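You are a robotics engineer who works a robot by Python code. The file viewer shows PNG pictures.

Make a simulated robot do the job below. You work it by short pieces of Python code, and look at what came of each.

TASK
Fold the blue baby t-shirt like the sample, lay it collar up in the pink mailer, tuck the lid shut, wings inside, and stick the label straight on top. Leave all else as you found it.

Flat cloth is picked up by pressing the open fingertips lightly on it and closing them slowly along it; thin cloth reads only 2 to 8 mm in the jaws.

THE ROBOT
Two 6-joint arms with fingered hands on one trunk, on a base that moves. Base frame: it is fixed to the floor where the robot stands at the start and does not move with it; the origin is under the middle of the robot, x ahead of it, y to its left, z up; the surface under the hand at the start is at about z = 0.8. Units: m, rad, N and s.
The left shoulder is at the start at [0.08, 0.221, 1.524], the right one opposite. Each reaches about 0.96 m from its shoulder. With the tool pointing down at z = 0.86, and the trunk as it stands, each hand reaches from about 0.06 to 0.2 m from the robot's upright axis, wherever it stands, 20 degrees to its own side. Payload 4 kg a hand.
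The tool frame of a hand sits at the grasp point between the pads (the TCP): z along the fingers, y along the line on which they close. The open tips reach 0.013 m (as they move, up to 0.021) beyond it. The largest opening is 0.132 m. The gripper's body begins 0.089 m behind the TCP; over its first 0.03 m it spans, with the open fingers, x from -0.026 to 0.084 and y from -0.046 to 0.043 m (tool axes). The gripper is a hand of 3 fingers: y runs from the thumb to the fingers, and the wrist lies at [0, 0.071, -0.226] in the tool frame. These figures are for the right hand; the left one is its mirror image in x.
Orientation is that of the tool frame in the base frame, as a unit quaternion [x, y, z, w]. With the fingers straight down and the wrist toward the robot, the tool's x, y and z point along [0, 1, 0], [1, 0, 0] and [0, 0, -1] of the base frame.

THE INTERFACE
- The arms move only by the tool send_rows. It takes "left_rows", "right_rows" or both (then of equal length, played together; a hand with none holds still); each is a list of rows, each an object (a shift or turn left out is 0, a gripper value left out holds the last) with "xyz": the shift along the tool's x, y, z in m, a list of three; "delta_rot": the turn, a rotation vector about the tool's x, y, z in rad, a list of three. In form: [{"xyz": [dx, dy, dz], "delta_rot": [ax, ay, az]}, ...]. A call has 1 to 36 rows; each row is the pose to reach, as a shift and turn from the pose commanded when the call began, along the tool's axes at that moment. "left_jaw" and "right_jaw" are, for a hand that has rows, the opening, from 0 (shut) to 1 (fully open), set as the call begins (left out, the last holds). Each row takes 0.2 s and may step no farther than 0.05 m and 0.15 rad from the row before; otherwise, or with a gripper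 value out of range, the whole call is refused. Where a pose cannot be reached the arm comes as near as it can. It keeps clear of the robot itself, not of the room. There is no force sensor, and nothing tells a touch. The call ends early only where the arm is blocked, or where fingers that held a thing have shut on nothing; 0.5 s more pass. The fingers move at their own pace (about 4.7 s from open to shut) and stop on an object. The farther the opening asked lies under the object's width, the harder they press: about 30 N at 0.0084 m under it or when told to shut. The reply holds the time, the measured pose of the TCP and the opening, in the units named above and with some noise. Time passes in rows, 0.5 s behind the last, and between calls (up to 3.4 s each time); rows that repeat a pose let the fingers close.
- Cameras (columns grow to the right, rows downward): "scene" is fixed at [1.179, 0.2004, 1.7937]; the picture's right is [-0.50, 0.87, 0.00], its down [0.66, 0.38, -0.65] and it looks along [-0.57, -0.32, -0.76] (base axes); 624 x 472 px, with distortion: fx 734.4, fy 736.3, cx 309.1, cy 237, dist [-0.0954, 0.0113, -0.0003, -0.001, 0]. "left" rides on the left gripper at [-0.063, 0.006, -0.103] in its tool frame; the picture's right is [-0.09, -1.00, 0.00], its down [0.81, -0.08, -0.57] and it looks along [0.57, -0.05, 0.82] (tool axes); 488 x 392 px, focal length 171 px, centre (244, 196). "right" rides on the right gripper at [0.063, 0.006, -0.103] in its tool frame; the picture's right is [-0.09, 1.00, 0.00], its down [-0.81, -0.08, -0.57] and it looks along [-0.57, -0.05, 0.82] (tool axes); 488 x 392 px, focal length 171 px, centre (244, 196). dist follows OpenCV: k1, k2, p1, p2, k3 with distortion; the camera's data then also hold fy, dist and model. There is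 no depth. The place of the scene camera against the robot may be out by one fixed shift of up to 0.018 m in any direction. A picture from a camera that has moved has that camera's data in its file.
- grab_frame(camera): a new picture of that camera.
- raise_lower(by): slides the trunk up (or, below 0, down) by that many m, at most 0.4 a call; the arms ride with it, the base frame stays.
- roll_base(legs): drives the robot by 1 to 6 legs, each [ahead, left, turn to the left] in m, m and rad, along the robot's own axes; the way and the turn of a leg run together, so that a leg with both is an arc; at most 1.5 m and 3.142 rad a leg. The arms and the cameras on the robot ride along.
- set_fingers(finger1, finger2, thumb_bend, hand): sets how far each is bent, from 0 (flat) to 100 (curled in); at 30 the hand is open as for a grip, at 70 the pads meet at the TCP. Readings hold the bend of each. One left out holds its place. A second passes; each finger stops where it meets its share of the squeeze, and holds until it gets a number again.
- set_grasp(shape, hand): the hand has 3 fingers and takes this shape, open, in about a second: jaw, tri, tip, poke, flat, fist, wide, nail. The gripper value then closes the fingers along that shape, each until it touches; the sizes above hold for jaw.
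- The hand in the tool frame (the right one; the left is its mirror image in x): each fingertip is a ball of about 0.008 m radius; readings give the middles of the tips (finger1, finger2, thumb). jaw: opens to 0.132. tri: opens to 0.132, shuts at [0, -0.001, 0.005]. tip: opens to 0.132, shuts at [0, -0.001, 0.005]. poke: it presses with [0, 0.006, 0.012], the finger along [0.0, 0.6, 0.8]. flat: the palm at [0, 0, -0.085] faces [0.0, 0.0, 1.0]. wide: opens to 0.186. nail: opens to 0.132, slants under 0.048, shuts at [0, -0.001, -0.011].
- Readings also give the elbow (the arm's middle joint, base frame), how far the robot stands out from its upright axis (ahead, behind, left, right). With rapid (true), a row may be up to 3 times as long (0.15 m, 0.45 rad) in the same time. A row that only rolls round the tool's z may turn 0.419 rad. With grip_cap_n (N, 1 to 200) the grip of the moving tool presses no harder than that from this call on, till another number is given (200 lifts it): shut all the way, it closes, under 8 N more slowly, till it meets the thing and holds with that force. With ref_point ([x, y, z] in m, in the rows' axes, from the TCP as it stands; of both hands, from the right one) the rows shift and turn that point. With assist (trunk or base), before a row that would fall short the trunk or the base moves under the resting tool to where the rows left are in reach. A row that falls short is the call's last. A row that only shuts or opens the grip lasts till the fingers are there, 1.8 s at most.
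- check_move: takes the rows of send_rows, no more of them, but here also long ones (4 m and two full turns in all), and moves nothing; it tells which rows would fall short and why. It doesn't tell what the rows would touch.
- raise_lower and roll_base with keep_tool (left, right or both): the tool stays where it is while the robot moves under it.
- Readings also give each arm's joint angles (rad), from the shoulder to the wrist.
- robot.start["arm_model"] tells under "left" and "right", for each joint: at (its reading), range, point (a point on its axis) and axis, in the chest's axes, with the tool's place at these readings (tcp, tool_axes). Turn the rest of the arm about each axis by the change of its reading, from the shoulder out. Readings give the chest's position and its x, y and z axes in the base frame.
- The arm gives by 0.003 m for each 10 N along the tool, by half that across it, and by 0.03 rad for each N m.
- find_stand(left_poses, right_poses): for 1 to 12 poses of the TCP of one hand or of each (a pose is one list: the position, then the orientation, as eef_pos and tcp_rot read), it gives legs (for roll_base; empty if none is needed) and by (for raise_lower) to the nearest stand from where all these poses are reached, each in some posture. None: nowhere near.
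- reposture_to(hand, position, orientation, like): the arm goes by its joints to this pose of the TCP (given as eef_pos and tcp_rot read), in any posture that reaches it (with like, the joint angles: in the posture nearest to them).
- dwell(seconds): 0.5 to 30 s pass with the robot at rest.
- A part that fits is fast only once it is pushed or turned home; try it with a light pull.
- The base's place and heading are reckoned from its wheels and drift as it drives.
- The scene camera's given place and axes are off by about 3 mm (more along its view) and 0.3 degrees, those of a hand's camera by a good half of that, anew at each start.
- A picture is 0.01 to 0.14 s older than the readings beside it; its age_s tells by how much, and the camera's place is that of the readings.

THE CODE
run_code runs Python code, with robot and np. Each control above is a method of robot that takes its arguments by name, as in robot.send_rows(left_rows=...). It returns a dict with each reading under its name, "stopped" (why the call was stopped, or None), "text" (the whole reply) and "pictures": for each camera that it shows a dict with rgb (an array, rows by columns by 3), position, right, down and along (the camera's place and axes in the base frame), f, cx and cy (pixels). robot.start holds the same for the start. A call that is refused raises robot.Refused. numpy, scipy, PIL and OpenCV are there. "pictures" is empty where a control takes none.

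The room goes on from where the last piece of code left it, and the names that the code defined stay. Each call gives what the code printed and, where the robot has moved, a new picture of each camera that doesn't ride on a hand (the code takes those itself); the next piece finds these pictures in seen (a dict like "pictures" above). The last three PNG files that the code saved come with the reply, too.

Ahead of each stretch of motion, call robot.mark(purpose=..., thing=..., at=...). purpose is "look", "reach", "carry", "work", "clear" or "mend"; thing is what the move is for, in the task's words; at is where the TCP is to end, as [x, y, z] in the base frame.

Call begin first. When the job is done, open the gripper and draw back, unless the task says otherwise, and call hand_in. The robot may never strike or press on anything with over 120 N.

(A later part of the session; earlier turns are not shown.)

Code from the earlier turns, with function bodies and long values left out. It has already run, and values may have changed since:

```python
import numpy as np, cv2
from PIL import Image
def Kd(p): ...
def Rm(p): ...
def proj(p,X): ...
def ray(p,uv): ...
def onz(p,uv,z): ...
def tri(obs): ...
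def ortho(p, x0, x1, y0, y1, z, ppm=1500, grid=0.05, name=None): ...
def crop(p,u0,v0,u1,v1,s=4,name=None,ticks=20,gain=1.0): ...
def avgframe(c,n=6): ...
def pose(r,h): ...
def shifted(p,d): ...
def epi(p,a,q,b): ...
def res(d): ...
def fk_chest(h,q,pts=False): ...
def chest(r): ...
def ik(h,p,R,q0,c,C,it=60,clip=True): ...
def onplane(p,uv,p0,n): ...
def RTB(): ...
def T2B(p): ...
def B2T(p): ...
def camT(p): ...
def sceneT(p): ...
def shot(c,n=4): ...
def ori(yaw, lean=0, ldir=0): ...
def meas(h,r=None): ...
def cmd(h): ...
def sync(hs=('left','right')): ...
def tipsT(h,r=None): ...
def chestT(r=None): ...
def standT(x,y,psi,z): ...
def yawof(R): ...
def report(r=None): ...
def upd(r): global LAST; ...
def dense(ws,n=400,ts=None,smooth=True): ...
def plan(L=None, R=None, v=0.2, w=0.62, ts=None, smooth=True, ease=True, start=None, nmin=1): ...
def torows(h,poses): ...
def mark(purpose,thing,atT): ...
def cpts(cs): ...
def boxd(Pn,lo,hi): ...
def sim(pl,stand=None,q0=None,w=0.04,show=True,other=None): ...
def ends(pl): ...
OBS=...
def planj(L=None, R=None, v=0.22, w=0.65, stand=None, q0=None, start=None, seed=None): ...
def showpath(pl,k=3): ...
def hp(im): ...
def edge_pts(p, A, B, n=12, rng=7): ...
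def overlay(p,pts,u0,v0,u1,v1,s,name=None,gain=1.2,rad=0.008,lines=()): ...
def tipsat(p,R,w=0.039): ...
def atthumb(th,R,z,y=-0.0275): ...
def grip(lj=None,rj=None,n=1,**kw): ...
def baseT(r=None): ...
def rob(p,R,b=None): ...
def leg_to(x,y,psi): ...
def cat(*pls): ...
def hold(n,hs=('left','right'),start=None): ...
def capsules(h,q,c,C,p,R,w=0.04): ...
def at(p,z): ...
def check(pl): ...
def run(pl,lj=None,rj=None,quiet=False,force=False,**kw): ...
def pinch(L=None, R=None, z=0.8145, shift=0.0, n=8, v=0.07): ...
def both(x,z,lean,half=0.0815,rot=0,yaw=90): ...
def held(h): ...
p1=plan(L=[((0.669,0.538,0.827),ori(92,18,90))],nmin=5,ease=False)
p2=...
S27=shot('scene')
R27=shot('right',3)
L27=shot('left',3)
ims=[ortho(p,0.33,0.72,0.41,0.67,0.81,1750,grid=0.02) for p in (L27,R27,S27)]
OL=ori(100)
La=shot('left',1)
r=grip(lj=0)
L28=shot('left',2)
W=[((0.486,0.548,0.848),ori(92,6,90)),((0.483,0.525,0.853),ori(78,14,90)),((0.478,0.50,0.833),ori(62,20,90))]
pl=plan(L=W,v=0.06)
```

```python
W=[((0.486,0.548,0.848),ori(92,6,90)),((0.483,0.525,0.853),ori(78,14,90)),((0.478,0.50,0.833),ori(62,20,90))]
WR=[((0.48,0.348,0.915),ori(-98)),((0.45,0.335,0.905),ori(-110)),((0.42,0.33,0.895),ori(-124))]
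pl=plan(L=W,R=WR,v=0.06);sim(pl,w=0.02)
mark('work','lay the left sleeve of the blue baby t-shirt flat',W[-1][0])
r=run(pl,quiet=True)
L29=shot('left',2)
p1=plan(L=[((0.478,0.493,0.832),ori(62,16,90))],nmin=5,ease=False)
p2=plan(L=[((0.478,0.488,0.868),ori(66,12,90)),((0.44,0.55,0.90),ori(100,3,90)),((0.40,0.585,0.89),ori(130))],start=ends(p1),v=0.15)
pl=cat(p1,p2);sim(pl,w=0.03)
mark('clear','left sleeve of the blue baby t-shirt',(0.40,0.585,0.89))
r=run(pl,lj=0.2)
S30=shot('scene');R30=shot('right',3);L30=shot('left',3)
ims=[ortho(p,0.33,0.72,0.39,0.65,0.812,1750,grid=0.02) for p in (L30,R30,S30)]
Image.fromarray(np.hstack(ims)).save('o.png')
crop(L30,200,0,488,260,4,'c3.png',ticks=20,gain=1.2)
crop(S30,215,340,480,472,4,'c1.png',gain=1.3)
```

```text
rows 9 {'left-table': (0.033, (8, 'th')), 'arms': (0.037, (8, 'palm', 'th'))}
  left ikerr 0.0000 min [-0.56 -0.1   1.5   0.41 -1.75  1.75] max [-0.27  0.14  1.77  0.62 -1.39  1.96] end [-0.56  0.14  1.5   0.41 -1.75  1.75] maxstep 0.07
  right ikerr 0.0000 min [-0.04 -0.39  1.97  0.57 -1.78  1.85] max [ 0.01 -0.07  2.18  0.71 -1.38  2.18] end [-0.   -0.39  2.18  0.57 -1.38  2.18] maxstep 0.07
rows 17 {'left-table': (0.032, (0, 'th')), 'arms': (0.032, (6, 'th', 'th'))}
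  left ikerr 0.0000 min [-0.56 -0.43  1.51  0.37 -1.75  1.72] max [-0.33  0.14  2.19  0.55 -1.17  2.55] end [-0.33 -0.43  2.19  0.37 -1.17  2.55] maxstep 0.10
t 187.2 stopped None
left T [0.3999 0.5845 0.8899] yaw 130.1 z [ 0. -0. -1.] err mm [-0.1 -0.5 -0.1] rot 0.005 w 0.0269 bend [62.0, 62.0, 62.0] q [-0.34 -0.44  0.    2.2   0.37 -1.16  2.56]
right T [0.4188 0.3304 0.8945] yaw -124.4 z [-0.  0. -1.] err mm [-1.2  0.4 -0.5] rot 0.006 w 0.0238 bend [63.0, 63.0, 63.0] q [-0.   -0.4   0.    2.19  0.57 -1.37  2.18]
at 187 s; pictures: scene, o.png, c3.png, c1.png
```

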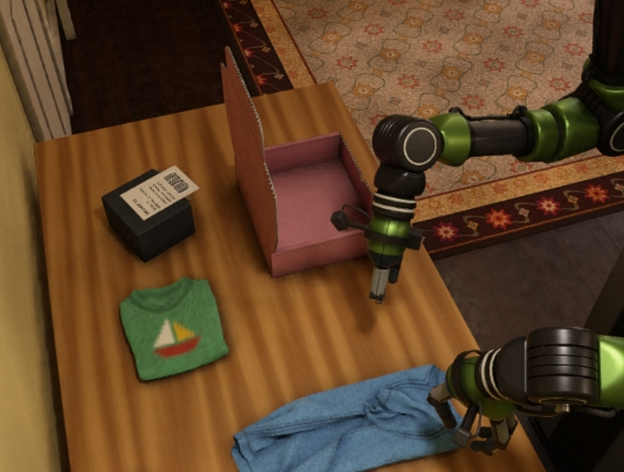

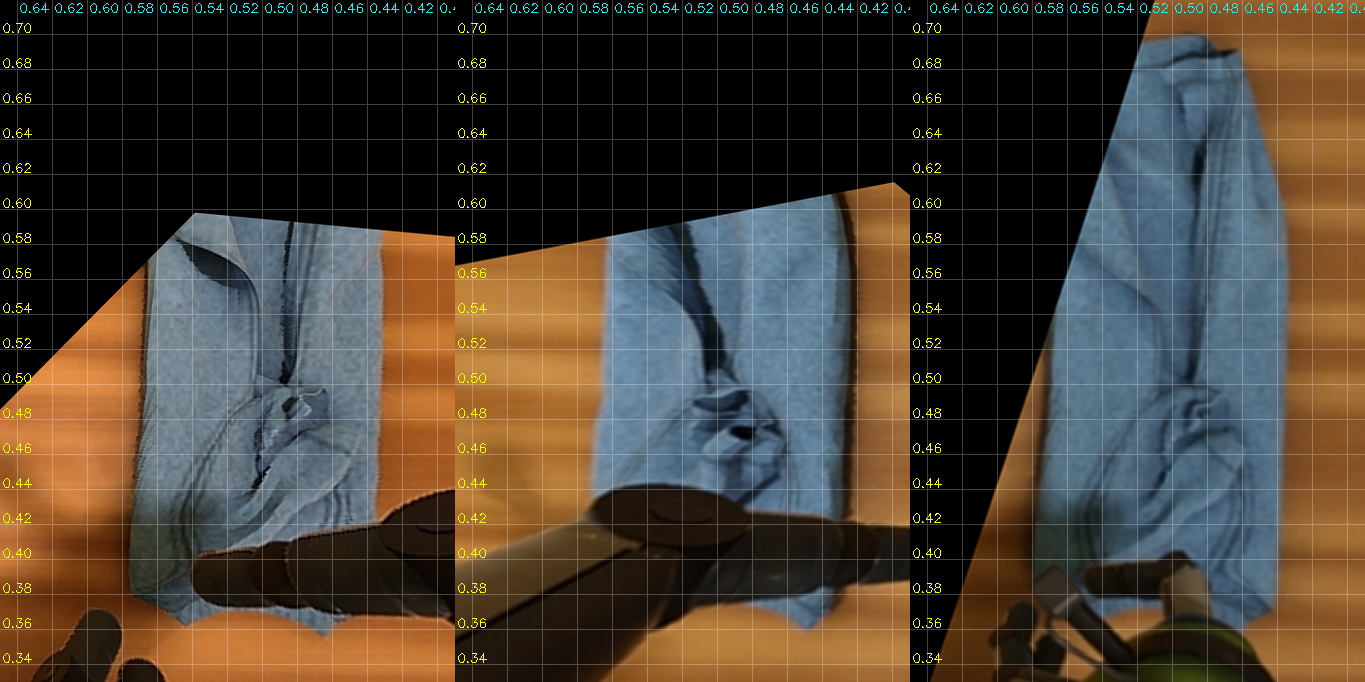

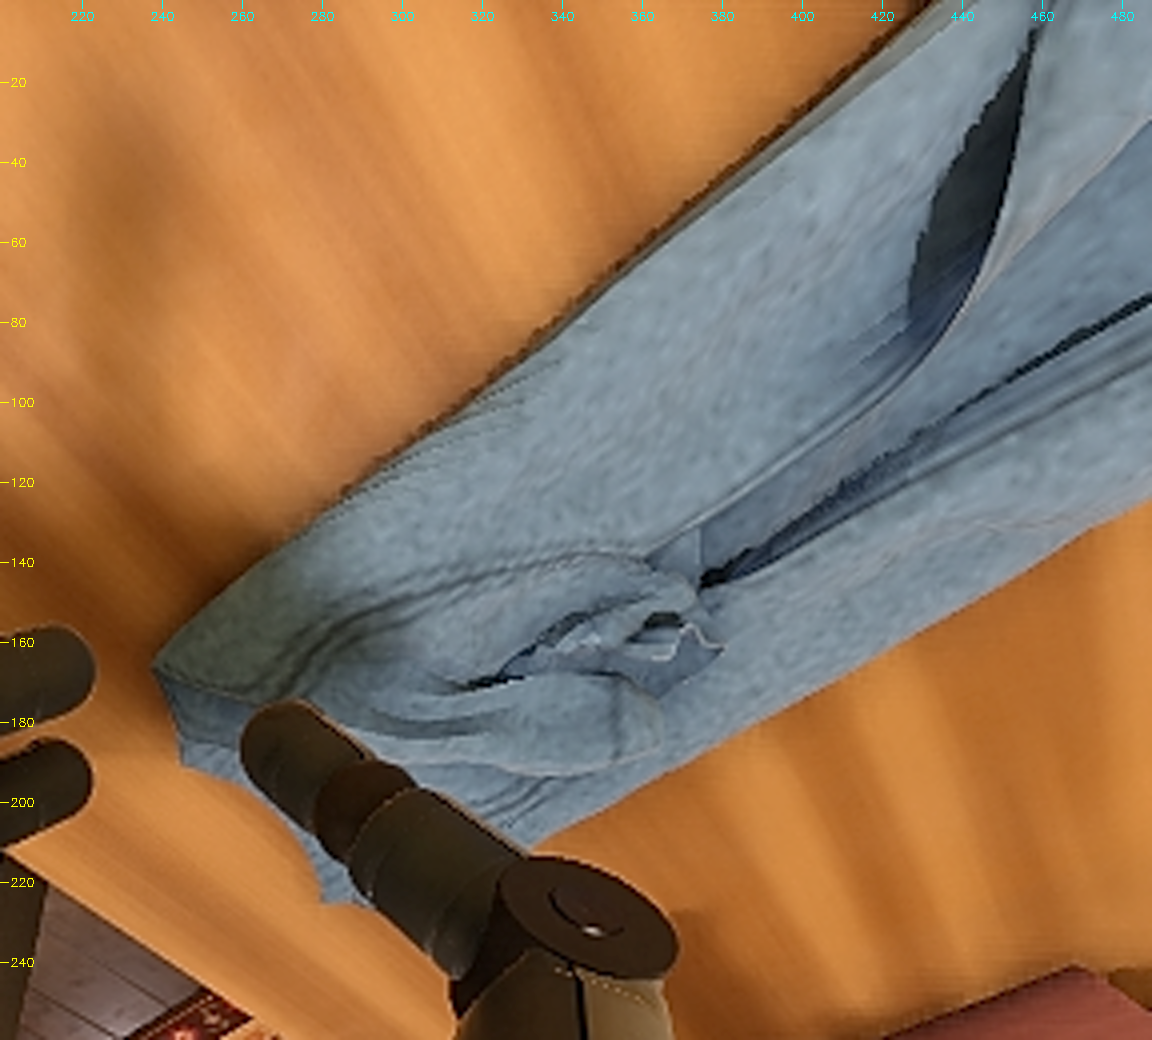

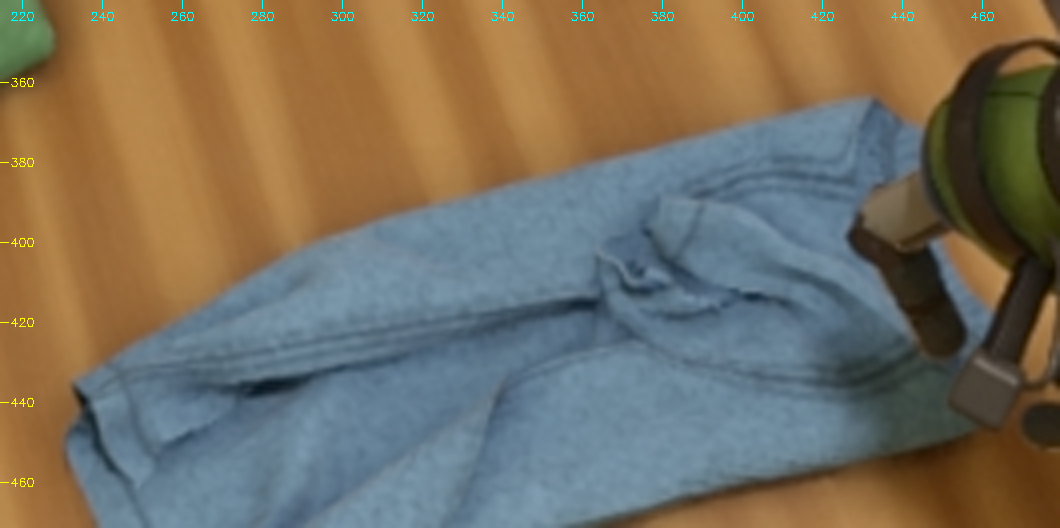

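```python
pl=plan(L=[((0.41,0.65,0.91),ori(142)),((0.44,0.72,0.92),ori(155))],R=[((0.55,0.43,0.90),ori(-105)),((0.668,0.508,0.87),ori(-90))],v=0.17);sim(pl)
mark('reach','hem of the blue baby t-shirt',(0.668,0.508,0.87))
r=run(pl,rj=0.26)
R31=shot('right',3);L31=shot('left',3)
ims=[ortho(p,0.33,0.72,0.39,0.65,0.812,1750,grid=0.02) for p in (R31,L31)]
Image.fromarray(np.hstack(ims)).save('o.png')
overlay(R31,tipsat((0.668,0.508,0.818),ori(-90),0.034),130,90,350,310,4,'c1.png',gain=1.3)
```

```text
rows 11 {}
  left ikerr 0.0000 min [-0.32 -0.45  2.19  0.37 -1.28  2.54] max [ 0.16 -0.37  2.26  0.39 -1.17  2.56] end [ 0.16 -0.37  2.24  0.39 -1.28  2.54] maxstep 0.05
  right ikerr 0.0000 min [-0.3  -0.35  1.1   0.57 -1.48  1.82] max [-0.03  0.48  2.15  0.67 -1.38  2.2 ] end [-0.3   0.48  1.1   0.67 -1.38  1.82] maxstep 0.17
t 190.0 stopped None
left T [0.4396 0.7203 0.9191] yaw 154.8 z [-0. -0. -1.] err mm [-0.4  0.3 -0.9] rot 0.005 w 0.0269 bend [62.0, 62.0, 62.0] q [ 0.17 -0.39  0.    2.25  0.4  -1.28  2.53]
right T [0.6667 0.5087 0.8686] yaw -90.1 z [-0.  0. -1.] err mm [-1.3  0.7 -1.4] rot 0.005 w 0.0335 bend [60.0, 60.0, 60.0] q [-0.31  0.46  0.    1.13  0.67 -1.39  1.83]
at 190 s; pictures: scene, o.png, c1.png
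```

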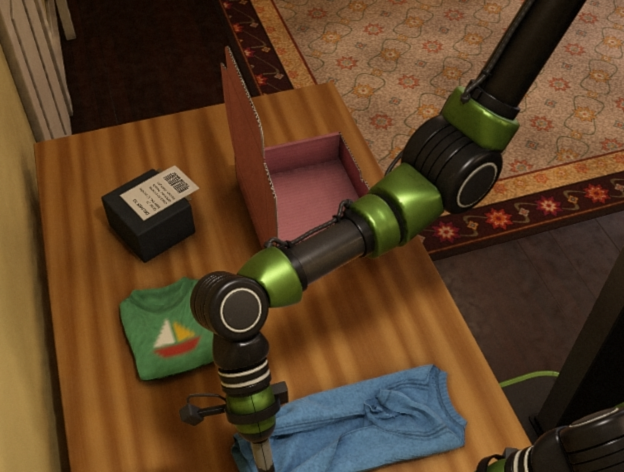

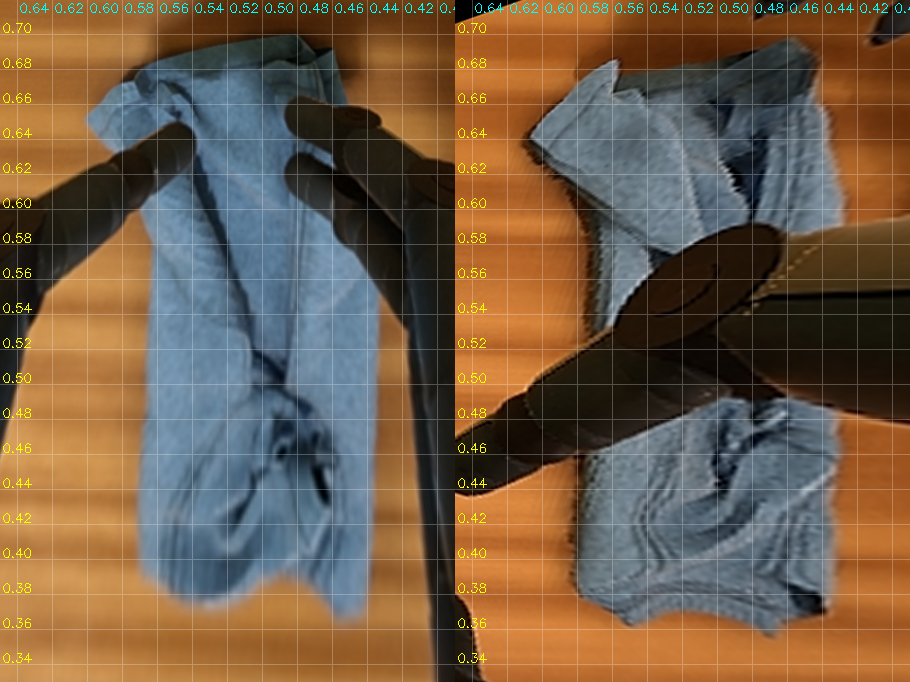

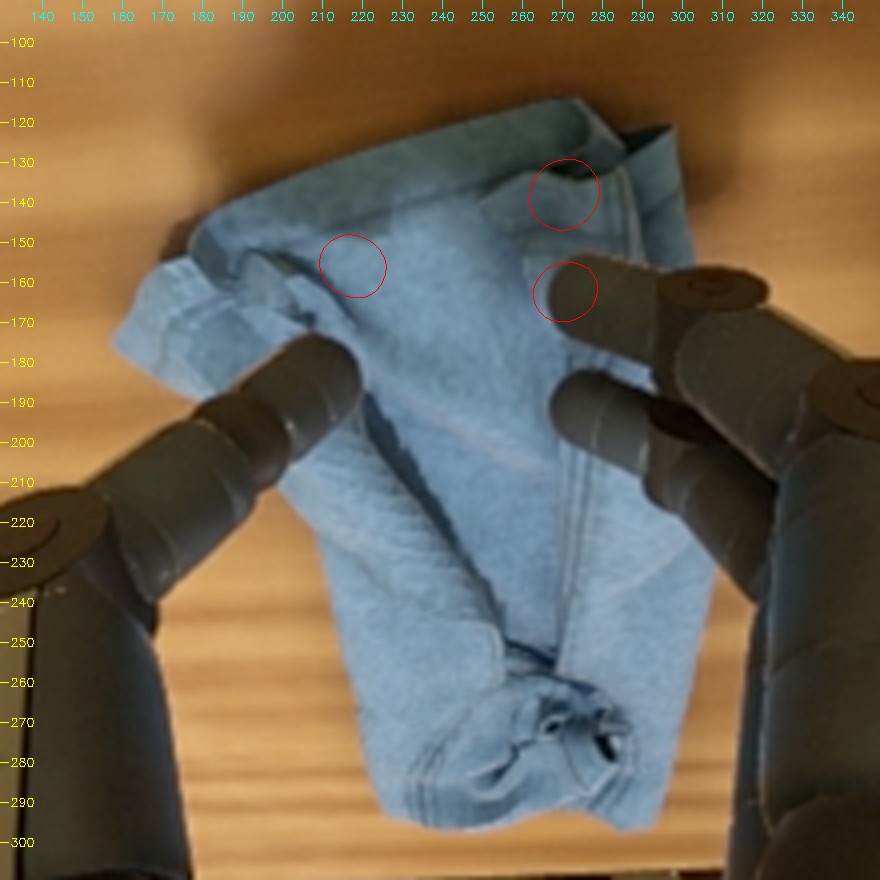

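```python
print(proj(L31,[(0.648,0.612,0.807),(0.60,0.578,0.81),(0.675,0.58,0.81)]))
crop(L31,370,110,488,250,7,'c1.png',gain=1.3,ticks=10)
crop(R31,140,120,260,250,8,'c2.png',gain=1.3,ticks=10)
```

```text
[[417.60625983 161.13625249]
 [377.66544285 192.31904249]
 [436.58104078 176.00589205]]
at 190 s; pictures: c1.png, c2.png
```

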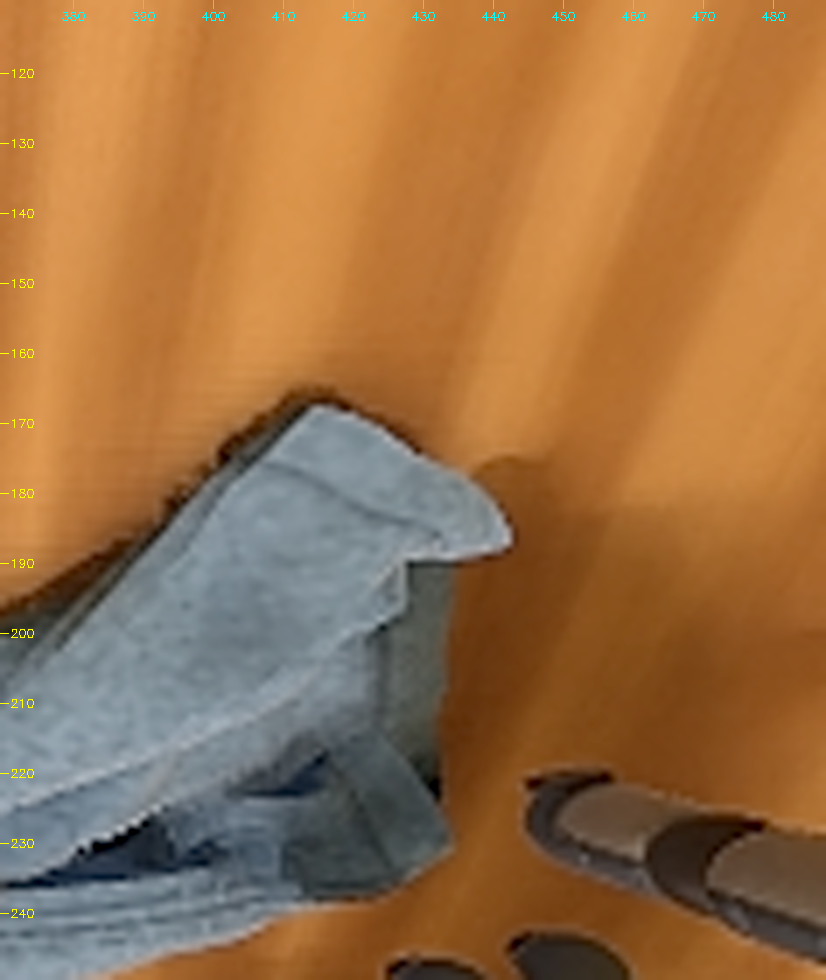

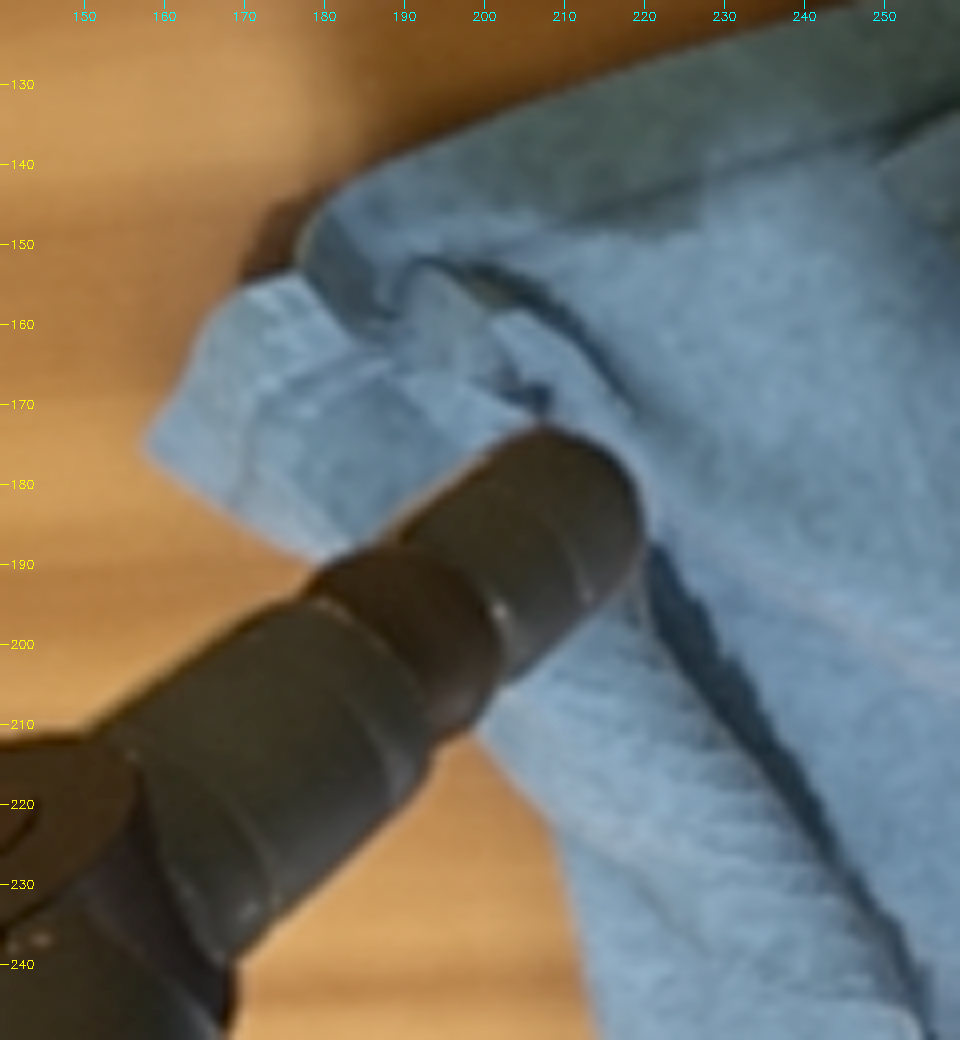

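```python
print(tri([(L31,(414.5,167.5)),(R31,(157.5,175))]),tri([(L31,(443,187)),(R31,(177,154))]))
OR=ori(-62,8,-62)
g=np.array([0.642,0.591,0])
pl=plan(R=[((0.65,0.565,0.866),ori(-72,5,-62)),(at(g,0.845),OR)],v=0.1);sim(pl)
mark('mend','left hem corner of the blue baby t-shirt',at(g,0.818))
r=run(pl,rj=0.22,quiet=True)
Ra=shot('right',2)
overlay(Ra,tipsat(at(g,0.812),OR,0.029),160,100,320,240,6,'c1.png',gain=1.4)
print(tipsat(at(g,0.818),OR,0.029).round(4))
```

```text
(array([0.64849689, 0.60323147, 0.80594901]), array([0.002, 0.002])) (array([0.67641559, 0.56859041, 0.82174881]), array([0.0005, 0.0005]))
rows 6 {}
  right ikerr 0.0000 min [-0.5   0.48  0.76  0.57 -1.46  1.5 ] max [-0.32  0.65  1.09  0.67 -1.39  1.8 ] end [-0.5   0.65  0.76  0.57 -1.43  1.5 ] maxstep 0.11
[[0.6634 0.5763 0.8162]
 [0.6422 0.5651 0.8162]
 [0.6313 0.6111 0.8108]]
at 193 s; pictures: scene, c1.png
```

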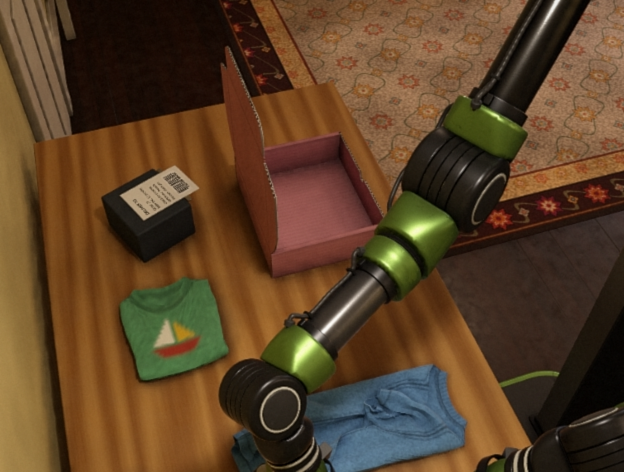

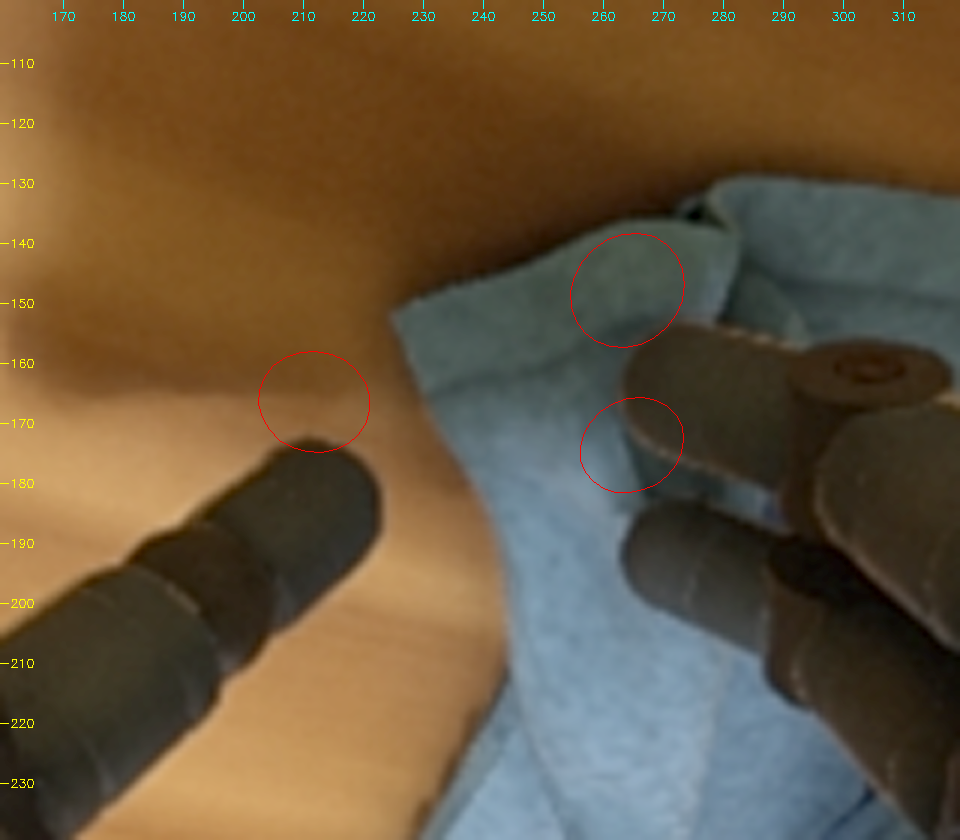

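```python
g=np.array([0.645,0.587,0])
r=run(plan(R=[(at(g,0.8178),OR)],v=0.06),quiet=True);print((meas('right')[0]-cmd('right')[0])*1000)
Ra=shot('right',1)
dv=np.array([np.cos(np.radians(-62)),np.sin(np.radians(-62)),0])
pl={'right':[(at(g,0.8178)+(dv*0.008+[0,0,-0.002])*min(1,(i+1)/5),OR) for i in range(8)]}
r=run(pl,rj=0);print(r['right_fingertips'],held('right'))
R32=shot('right',2)
Image.fromarray(np.hstack([crop(Ra,170,110,320,250,4,gain=1.5),crop(R32,170,110,320,250,4,gain=1.5)])).save('c1.png')
```

```text
[0.15001592 0.21087599 0.        ]
t 195.8 stopped None
left T [0.4398 0.7203 0.9193] yaw 154.8 z [ 0. -0. -1.] err mm [-0.2  0.3 -0.7] rot 0.005 w 0.0269 bend [62.0, 62.0, 62.0] q [ 0.17 -0.39  0.    2.25  0.4  -1.28  2.53]
right T [0.6496 0.58   0.8161] yaw -62.2 z [ 0.06 -0.12 -0.99] err mm [0.8 0.1 0.3] rot 0.005 w 0.0 bend [71.0, 71.0, 70.0] q [-0.48  0.69  0.    0.61  0.58 -1.34  1.43]
[[0.0128, 0.0052, 0.0055], [-0.0125, 0.0037, 0.0061], [0.0, -0.0085, 0.0035]] 0.0129
at 196 s; pictures: scene, c1.png
```

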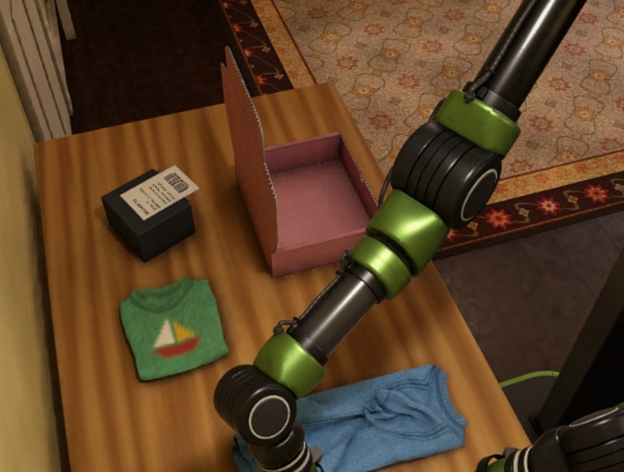

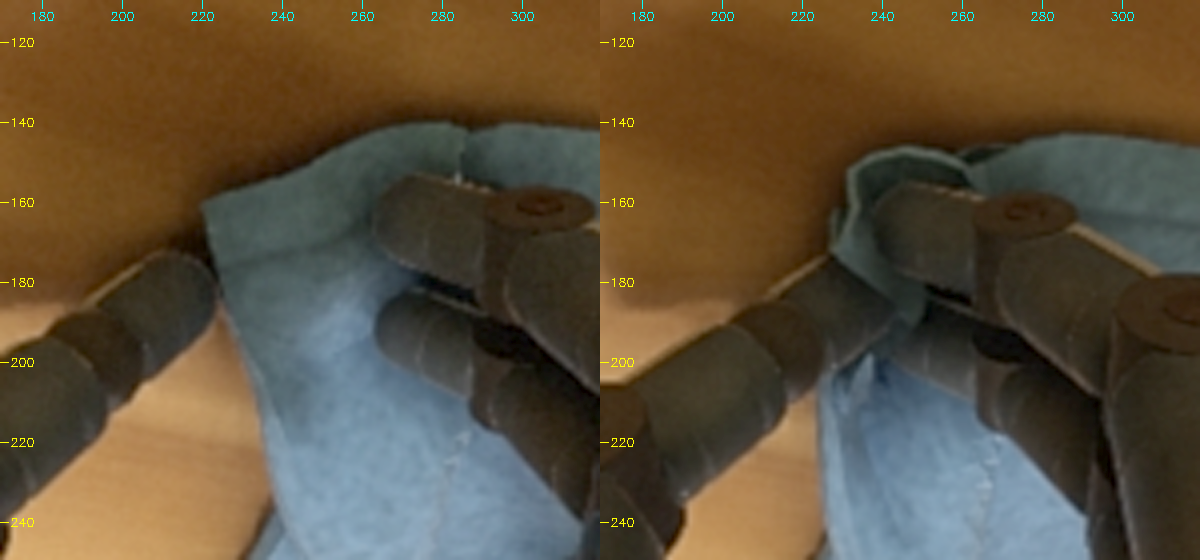

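```python
W=[((0.654,0.576,0.84),ori(-68,0,90)),((0.665,0.552,0.85),ori(-80,12,90)),((0.673,0.522,0.829),ori(-90,22,90))]
pl=plan(R=W,v=0.06);sim(pl,w=0)
mark('mend','left hem corner of the blue baby t-shirt',W[-1][0])
r=run(pl,quiet=True)
Ra=shot('right',1)
p1=plan(R=[((0.673,0.504,0.826),ori(-90,10,90))],nmin=5,ease=False)
p2=plan(R=[((0.672,0.497,0.862),ori(-90,5,90)),((0.62,0.485,0.895),ori(-98))],start=ends(p1),v=0.12)
pl=cat(p1,p2);sim(pl,w=0.02)
mark('clear','left hem corner of the blue baby t-shirt',(0.62,0.485,0.895))
r=run(pl,rj=0.16)
R33=shot('right',3);L33=shot('left',3)
ims=[ortho(p,0.33,0.72,0.39,0.65,0.812,1750,grid=0.02) for p in (R33,L33)]
Image.fromarray(np.hstack(ims)).save('o.png')
crop(R33,110,30,350,290,4,'c1.png',gain=1.3)
```

```text
rows 9 {'right-table': (0.035, (0, 'th'))}
  right ikerr 0.0000 min [-0.47  0.51  0.61  0.6  -1.39  1.42] max [-0.18  0.69  0.89  1.13 -1.28  1.51] end [-0.18  0.51  0.8   1.13 -1.28  1.42] maxstep 0.08
rows 11 {'right-table': (0.035, (0, 'f1'))}
  right ikerr 0.0000 min [-0.3   0.29  0.83  0.63 -1.44  1.46] max [-0.19  0.5   1.46  1.08 -1.28  2.03] end [-0.3   0.29  1.46  0.63 -1.44  2.03] maxstep 0.13
t 201.1 stopped None
left T [0.44   0.72   0.9192] yaw 154.8 z [-0. -0. -1.] err mm [-0.   0.  -0.8] rot 0.005 w 0.0269 bend [62.0, 62.0, 62.0] q [ 0.17 -0.39  0.    2.25  0.4  -1.28  2.53]
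right T [0.62   0.4839 0.8939] yaw -98.2 z [-0. -0. -1.] err mm [-0.  -1.1 -1.1] rot 0.003 w 0.0215 bend [63.0, 64.0, 64.0] q [-0.3   0.27  0.    1.48  0.62 -1.44  2.04]
at 201 s; pictures: scene, o.png, c1.png
```

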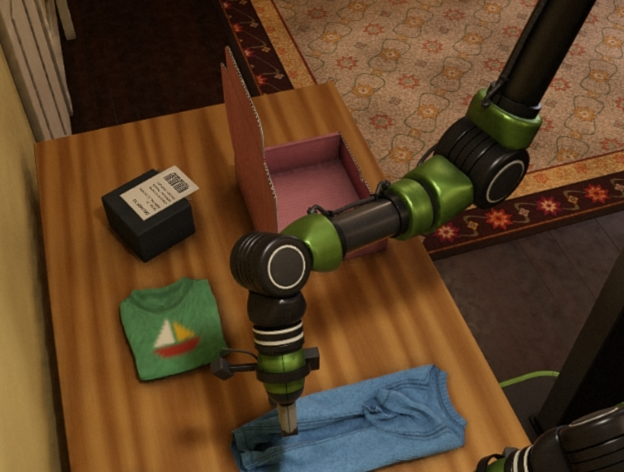

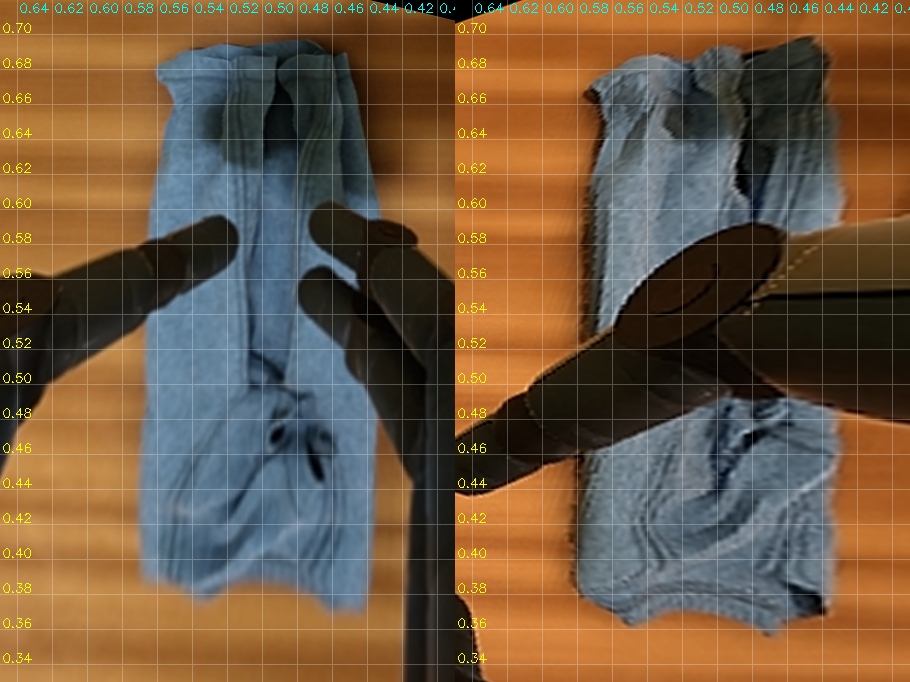

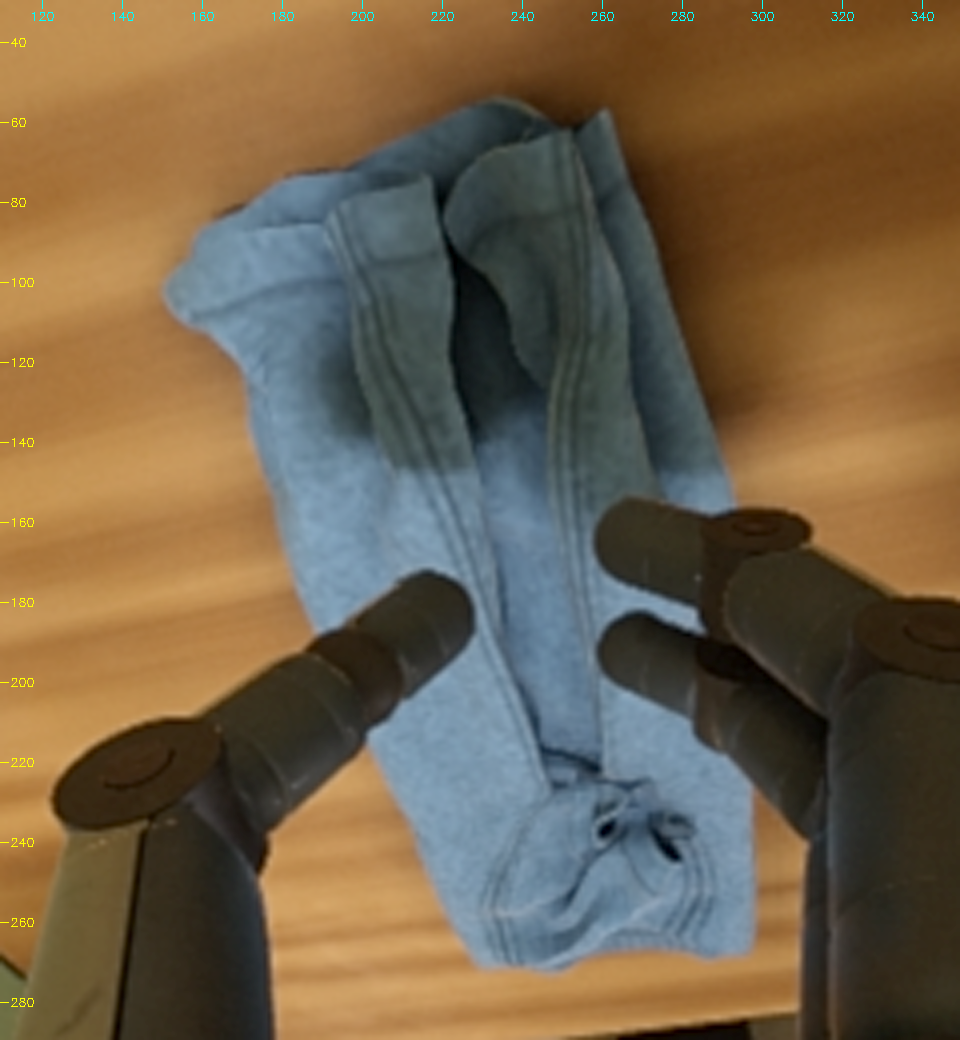

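```python
import inspect
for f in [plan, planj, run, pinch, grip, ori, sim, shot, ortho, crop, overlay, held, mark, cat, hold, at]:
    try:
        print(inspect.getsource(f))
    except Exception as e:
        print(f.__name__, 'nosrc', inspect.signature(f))
report()
ps=shot('scene',6)
ortho(ps,0.28,0.92,0.1,0.85,0.808,1500,0.05,'o.png')
```

```text
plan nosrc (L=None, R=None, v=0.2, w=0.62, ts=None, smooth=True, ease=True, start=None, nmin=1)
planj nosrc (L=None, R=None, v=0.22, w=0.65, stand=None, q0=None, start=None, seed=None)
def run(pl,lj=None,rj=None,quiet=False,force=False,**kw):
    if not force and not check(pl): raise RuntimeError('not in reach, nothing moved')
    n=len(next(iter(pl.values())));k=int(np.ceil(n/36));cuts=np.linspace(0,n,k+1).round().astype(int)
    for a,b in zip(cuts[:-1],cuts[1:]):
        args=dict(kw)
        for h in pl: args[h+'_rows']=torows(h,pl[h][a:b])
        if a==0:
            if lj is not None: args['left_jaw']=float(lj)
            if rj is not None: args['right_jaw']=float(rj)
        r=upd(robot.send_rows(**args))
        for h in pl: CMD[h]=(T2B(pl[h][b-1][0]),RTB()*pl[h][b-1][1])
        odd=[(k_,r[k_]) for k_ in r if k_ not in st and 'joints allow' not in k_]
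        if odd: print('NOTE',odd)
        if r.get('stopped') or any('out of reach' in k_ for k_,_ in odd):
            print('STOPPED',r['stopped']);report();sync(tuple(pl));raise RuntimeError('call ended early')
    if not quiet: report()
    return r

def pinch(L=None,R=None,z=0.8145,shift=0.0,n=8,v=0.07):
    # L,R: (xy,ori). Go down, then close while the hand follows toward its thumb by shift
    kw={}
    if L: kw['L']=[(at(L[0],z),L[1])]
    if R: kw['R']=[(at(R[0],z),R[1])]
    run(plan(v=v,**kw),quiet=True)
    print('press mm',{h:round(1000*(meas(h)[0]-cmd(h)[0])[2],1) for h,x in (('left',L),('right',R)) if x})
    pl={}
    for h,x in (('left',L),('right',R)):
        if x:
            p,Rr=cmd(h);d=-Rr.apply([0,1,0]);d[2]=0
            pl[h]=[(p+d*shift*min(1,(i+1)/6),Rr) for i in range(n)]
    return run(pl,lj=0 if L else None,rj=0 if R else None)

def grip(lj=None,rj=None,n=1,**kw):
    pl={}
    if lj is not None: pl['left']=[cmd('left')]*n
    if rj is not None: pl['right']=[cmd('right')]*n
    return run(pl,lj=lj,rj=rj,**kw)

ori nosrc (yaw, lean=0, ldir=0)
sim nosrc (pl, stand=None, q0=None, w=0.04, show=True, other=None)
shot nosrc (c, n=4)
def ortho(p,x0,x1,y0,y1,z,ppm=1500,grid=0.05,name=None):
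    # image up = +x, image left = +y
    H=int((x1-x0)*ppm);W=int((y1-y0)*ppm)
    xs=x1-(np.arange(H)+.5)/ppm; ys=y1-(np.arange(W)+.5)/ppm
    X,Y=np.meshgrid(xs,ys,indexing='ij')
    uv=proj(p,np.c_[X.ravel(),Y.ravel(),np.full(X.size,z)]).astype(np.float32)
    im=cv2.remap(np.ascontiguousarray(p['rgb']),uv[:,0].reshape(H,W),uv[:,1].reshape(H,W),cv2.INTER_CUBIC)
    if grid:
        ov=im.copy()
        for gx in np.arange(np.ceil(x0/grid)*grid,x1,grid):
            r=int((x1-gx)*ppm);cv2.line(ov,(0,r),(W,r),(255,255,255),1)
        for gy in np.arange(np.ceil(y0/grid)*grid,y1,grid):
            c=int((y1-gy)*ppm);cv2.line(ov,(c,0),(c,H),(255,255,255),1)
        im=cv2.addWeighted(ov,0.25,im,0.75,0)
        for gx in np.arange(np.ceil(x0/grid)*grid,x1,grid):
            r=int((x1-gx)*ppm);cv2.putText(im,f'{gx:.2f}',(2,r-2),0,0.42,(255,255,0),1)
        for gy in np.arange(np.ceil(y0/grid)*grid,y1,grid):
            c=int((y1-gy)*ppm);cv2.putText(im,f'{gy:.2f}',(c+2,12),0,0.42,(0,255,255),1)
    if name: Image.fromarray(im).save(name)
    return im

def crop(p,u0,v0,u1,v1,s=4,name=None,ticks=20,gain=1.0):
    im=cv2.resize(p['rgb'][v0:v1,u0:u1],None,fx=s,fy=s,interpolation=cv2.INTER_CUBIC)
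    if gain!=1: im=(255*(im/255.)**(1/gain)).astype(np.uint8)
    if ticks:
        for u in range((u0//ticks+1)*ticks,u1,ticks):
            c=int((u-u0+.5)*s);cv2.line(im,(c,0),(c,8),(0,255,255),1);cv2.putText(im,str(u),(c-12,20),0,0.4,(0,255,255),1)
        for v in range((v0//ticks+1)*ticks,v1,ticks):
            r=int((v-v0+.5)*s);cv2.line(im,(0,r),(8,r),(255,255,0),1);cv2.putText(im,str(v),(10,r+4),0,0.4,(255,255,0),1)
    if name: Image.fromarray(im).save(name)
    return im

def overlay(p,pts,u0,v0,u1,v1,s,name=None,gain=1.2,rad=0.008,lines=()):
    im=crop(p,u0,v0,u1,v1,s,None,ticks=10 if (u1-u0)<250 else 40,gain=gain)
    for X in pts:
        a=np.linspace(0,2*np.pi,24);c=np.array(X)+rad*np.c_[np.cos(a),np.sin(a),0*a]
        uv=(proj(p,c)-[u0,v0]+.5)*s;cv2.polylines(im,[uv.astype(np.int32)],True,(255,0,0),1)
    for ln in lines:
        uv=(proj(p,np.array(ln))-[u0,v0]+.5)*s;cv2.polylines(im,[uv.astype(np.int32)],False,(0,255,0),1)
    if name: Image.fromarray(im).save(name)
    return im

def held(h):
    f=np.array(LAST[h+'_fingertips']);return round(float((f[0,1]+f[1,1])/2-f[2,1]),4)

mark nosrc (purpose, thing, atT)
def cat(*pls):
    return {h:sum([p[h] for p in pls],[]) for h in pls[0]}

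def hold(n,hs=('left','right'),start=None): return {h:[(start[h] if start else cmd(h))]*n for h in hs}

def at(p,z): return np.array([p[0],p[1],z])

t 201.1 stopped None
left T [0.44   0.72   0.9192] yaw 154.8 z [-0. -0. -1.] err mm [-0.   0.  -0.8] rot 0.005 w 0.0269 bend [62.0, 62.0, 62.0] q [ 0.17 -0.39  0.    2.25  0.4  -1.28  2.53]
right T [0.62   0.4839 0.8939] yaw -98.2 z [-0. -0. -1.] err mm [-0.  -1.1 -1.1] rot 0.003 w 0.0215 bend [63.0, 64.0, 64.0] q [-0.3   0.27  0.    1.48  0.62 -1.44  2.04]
at 201 s; pictures: o.png
```

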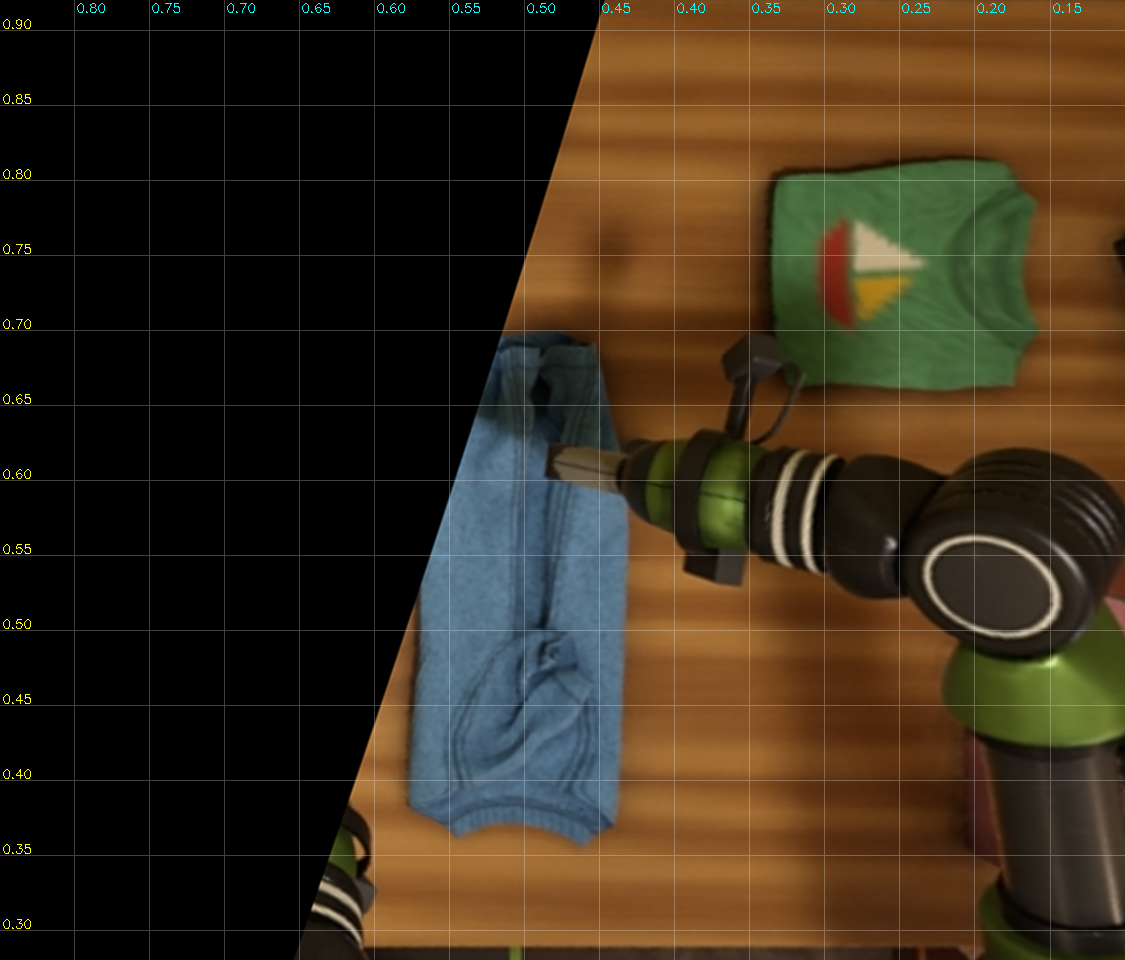

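```python
pl_=shot('left',4);pr_=shot('right',4)
Image.fromarray(cv2.resize(ps['rgb'],None,fx=2,fy=2,interpolation=cv2.INTER_CUBIC)).save('s.png')
a=ortho(ps,0.32,0.72,0.38,0.64,0.812,2500,0.05)
b=ortho(pr_,0.32,0.72,0.38,0.64,0.812,2500,0.05)
c_=ortho(pl_,0.32,0.72,0.38,0.64,0.812,2500,0.05)
Image.fromarray(np.hstack([a,b,c_])).save('o.png')
Image.fromarray(np.hstack([cv2.resize(pl_['rgb'],None,fx=2,fy=2),cv2.resize(pr_['rgb'],None,fx=2,fy=2)])).save('h.png')
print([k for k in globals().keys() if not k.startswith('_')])
print(OBS)
```

```text
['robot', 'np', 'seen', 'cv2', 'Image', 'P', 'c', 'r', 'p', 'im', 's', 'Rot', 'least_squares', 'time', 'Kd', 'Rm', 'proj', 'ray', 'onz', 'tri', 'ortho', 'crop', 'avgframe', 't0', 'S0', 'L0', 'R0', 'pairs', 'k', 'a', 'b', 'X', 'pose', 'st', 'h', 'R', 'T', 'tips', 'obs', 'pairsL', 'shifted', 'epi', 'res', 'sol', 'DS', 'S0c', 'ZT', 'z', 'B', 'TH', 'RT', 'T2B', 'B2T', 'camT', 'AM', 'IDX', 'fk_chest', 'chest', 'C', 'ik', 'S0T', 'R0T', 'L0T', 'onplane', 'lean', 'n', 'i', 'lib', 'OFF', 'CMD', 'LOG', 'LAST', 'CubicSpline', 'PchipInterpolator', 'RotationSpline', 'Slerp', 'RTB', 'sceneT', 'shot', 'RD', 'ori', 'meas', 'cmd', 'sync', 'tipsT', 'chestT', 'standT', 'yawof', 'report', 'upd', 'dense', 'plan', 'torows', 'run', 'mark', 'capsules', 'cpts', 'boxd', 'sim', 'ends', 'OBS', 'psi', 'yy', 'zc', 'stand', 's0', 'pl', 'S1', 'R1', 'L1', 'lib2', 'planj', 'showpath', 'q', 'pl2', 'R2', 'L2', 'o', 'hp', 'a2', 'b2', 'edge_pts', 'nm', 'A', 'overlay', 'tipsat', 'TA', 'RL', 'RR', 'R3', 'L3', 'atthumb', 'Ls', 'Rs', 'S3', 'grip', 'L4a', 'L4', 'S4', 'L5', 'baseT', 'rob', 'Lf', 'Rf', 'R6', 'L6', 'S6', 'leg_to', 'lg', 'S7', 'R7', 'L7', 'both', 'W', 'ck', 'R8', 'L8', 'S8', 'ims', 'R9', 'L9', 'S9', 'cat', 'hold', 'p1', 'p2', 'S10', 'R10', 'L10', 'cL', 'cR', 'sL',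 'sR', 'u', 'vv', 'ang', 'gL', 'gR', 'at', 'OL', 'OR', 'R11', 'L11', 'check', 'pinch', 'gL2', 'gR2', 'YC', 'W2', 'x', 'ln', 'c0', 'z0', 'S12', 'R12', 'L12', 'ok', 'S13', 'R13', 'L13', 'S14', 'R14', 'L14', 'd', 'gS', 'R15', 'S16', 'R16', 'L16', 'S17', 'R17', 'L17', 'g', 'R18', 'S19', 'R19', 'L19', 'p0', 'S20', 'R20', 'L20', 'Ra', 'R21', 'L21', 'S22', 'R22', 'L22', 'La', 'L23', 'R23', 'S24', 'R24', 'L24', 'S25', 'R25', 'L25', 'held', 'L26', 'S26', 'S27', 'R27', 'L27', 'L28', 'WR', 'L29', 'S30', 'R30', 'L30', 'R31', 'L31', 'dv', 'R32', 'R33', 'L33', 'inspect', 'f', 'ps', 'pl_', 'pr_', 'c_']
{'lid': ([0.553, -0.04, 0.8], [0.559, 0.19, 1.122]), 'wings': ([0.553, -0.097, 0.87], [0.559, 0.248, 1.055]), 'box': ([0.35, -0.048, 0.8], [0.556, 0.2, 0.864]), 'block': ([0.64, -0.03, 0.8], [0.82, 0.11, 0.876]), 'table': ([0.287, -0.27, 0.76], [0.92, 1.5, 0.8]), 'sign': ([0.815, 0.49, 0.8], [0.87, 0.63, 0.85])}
at 201 s; pictures: s.png, o.png, h.png
```

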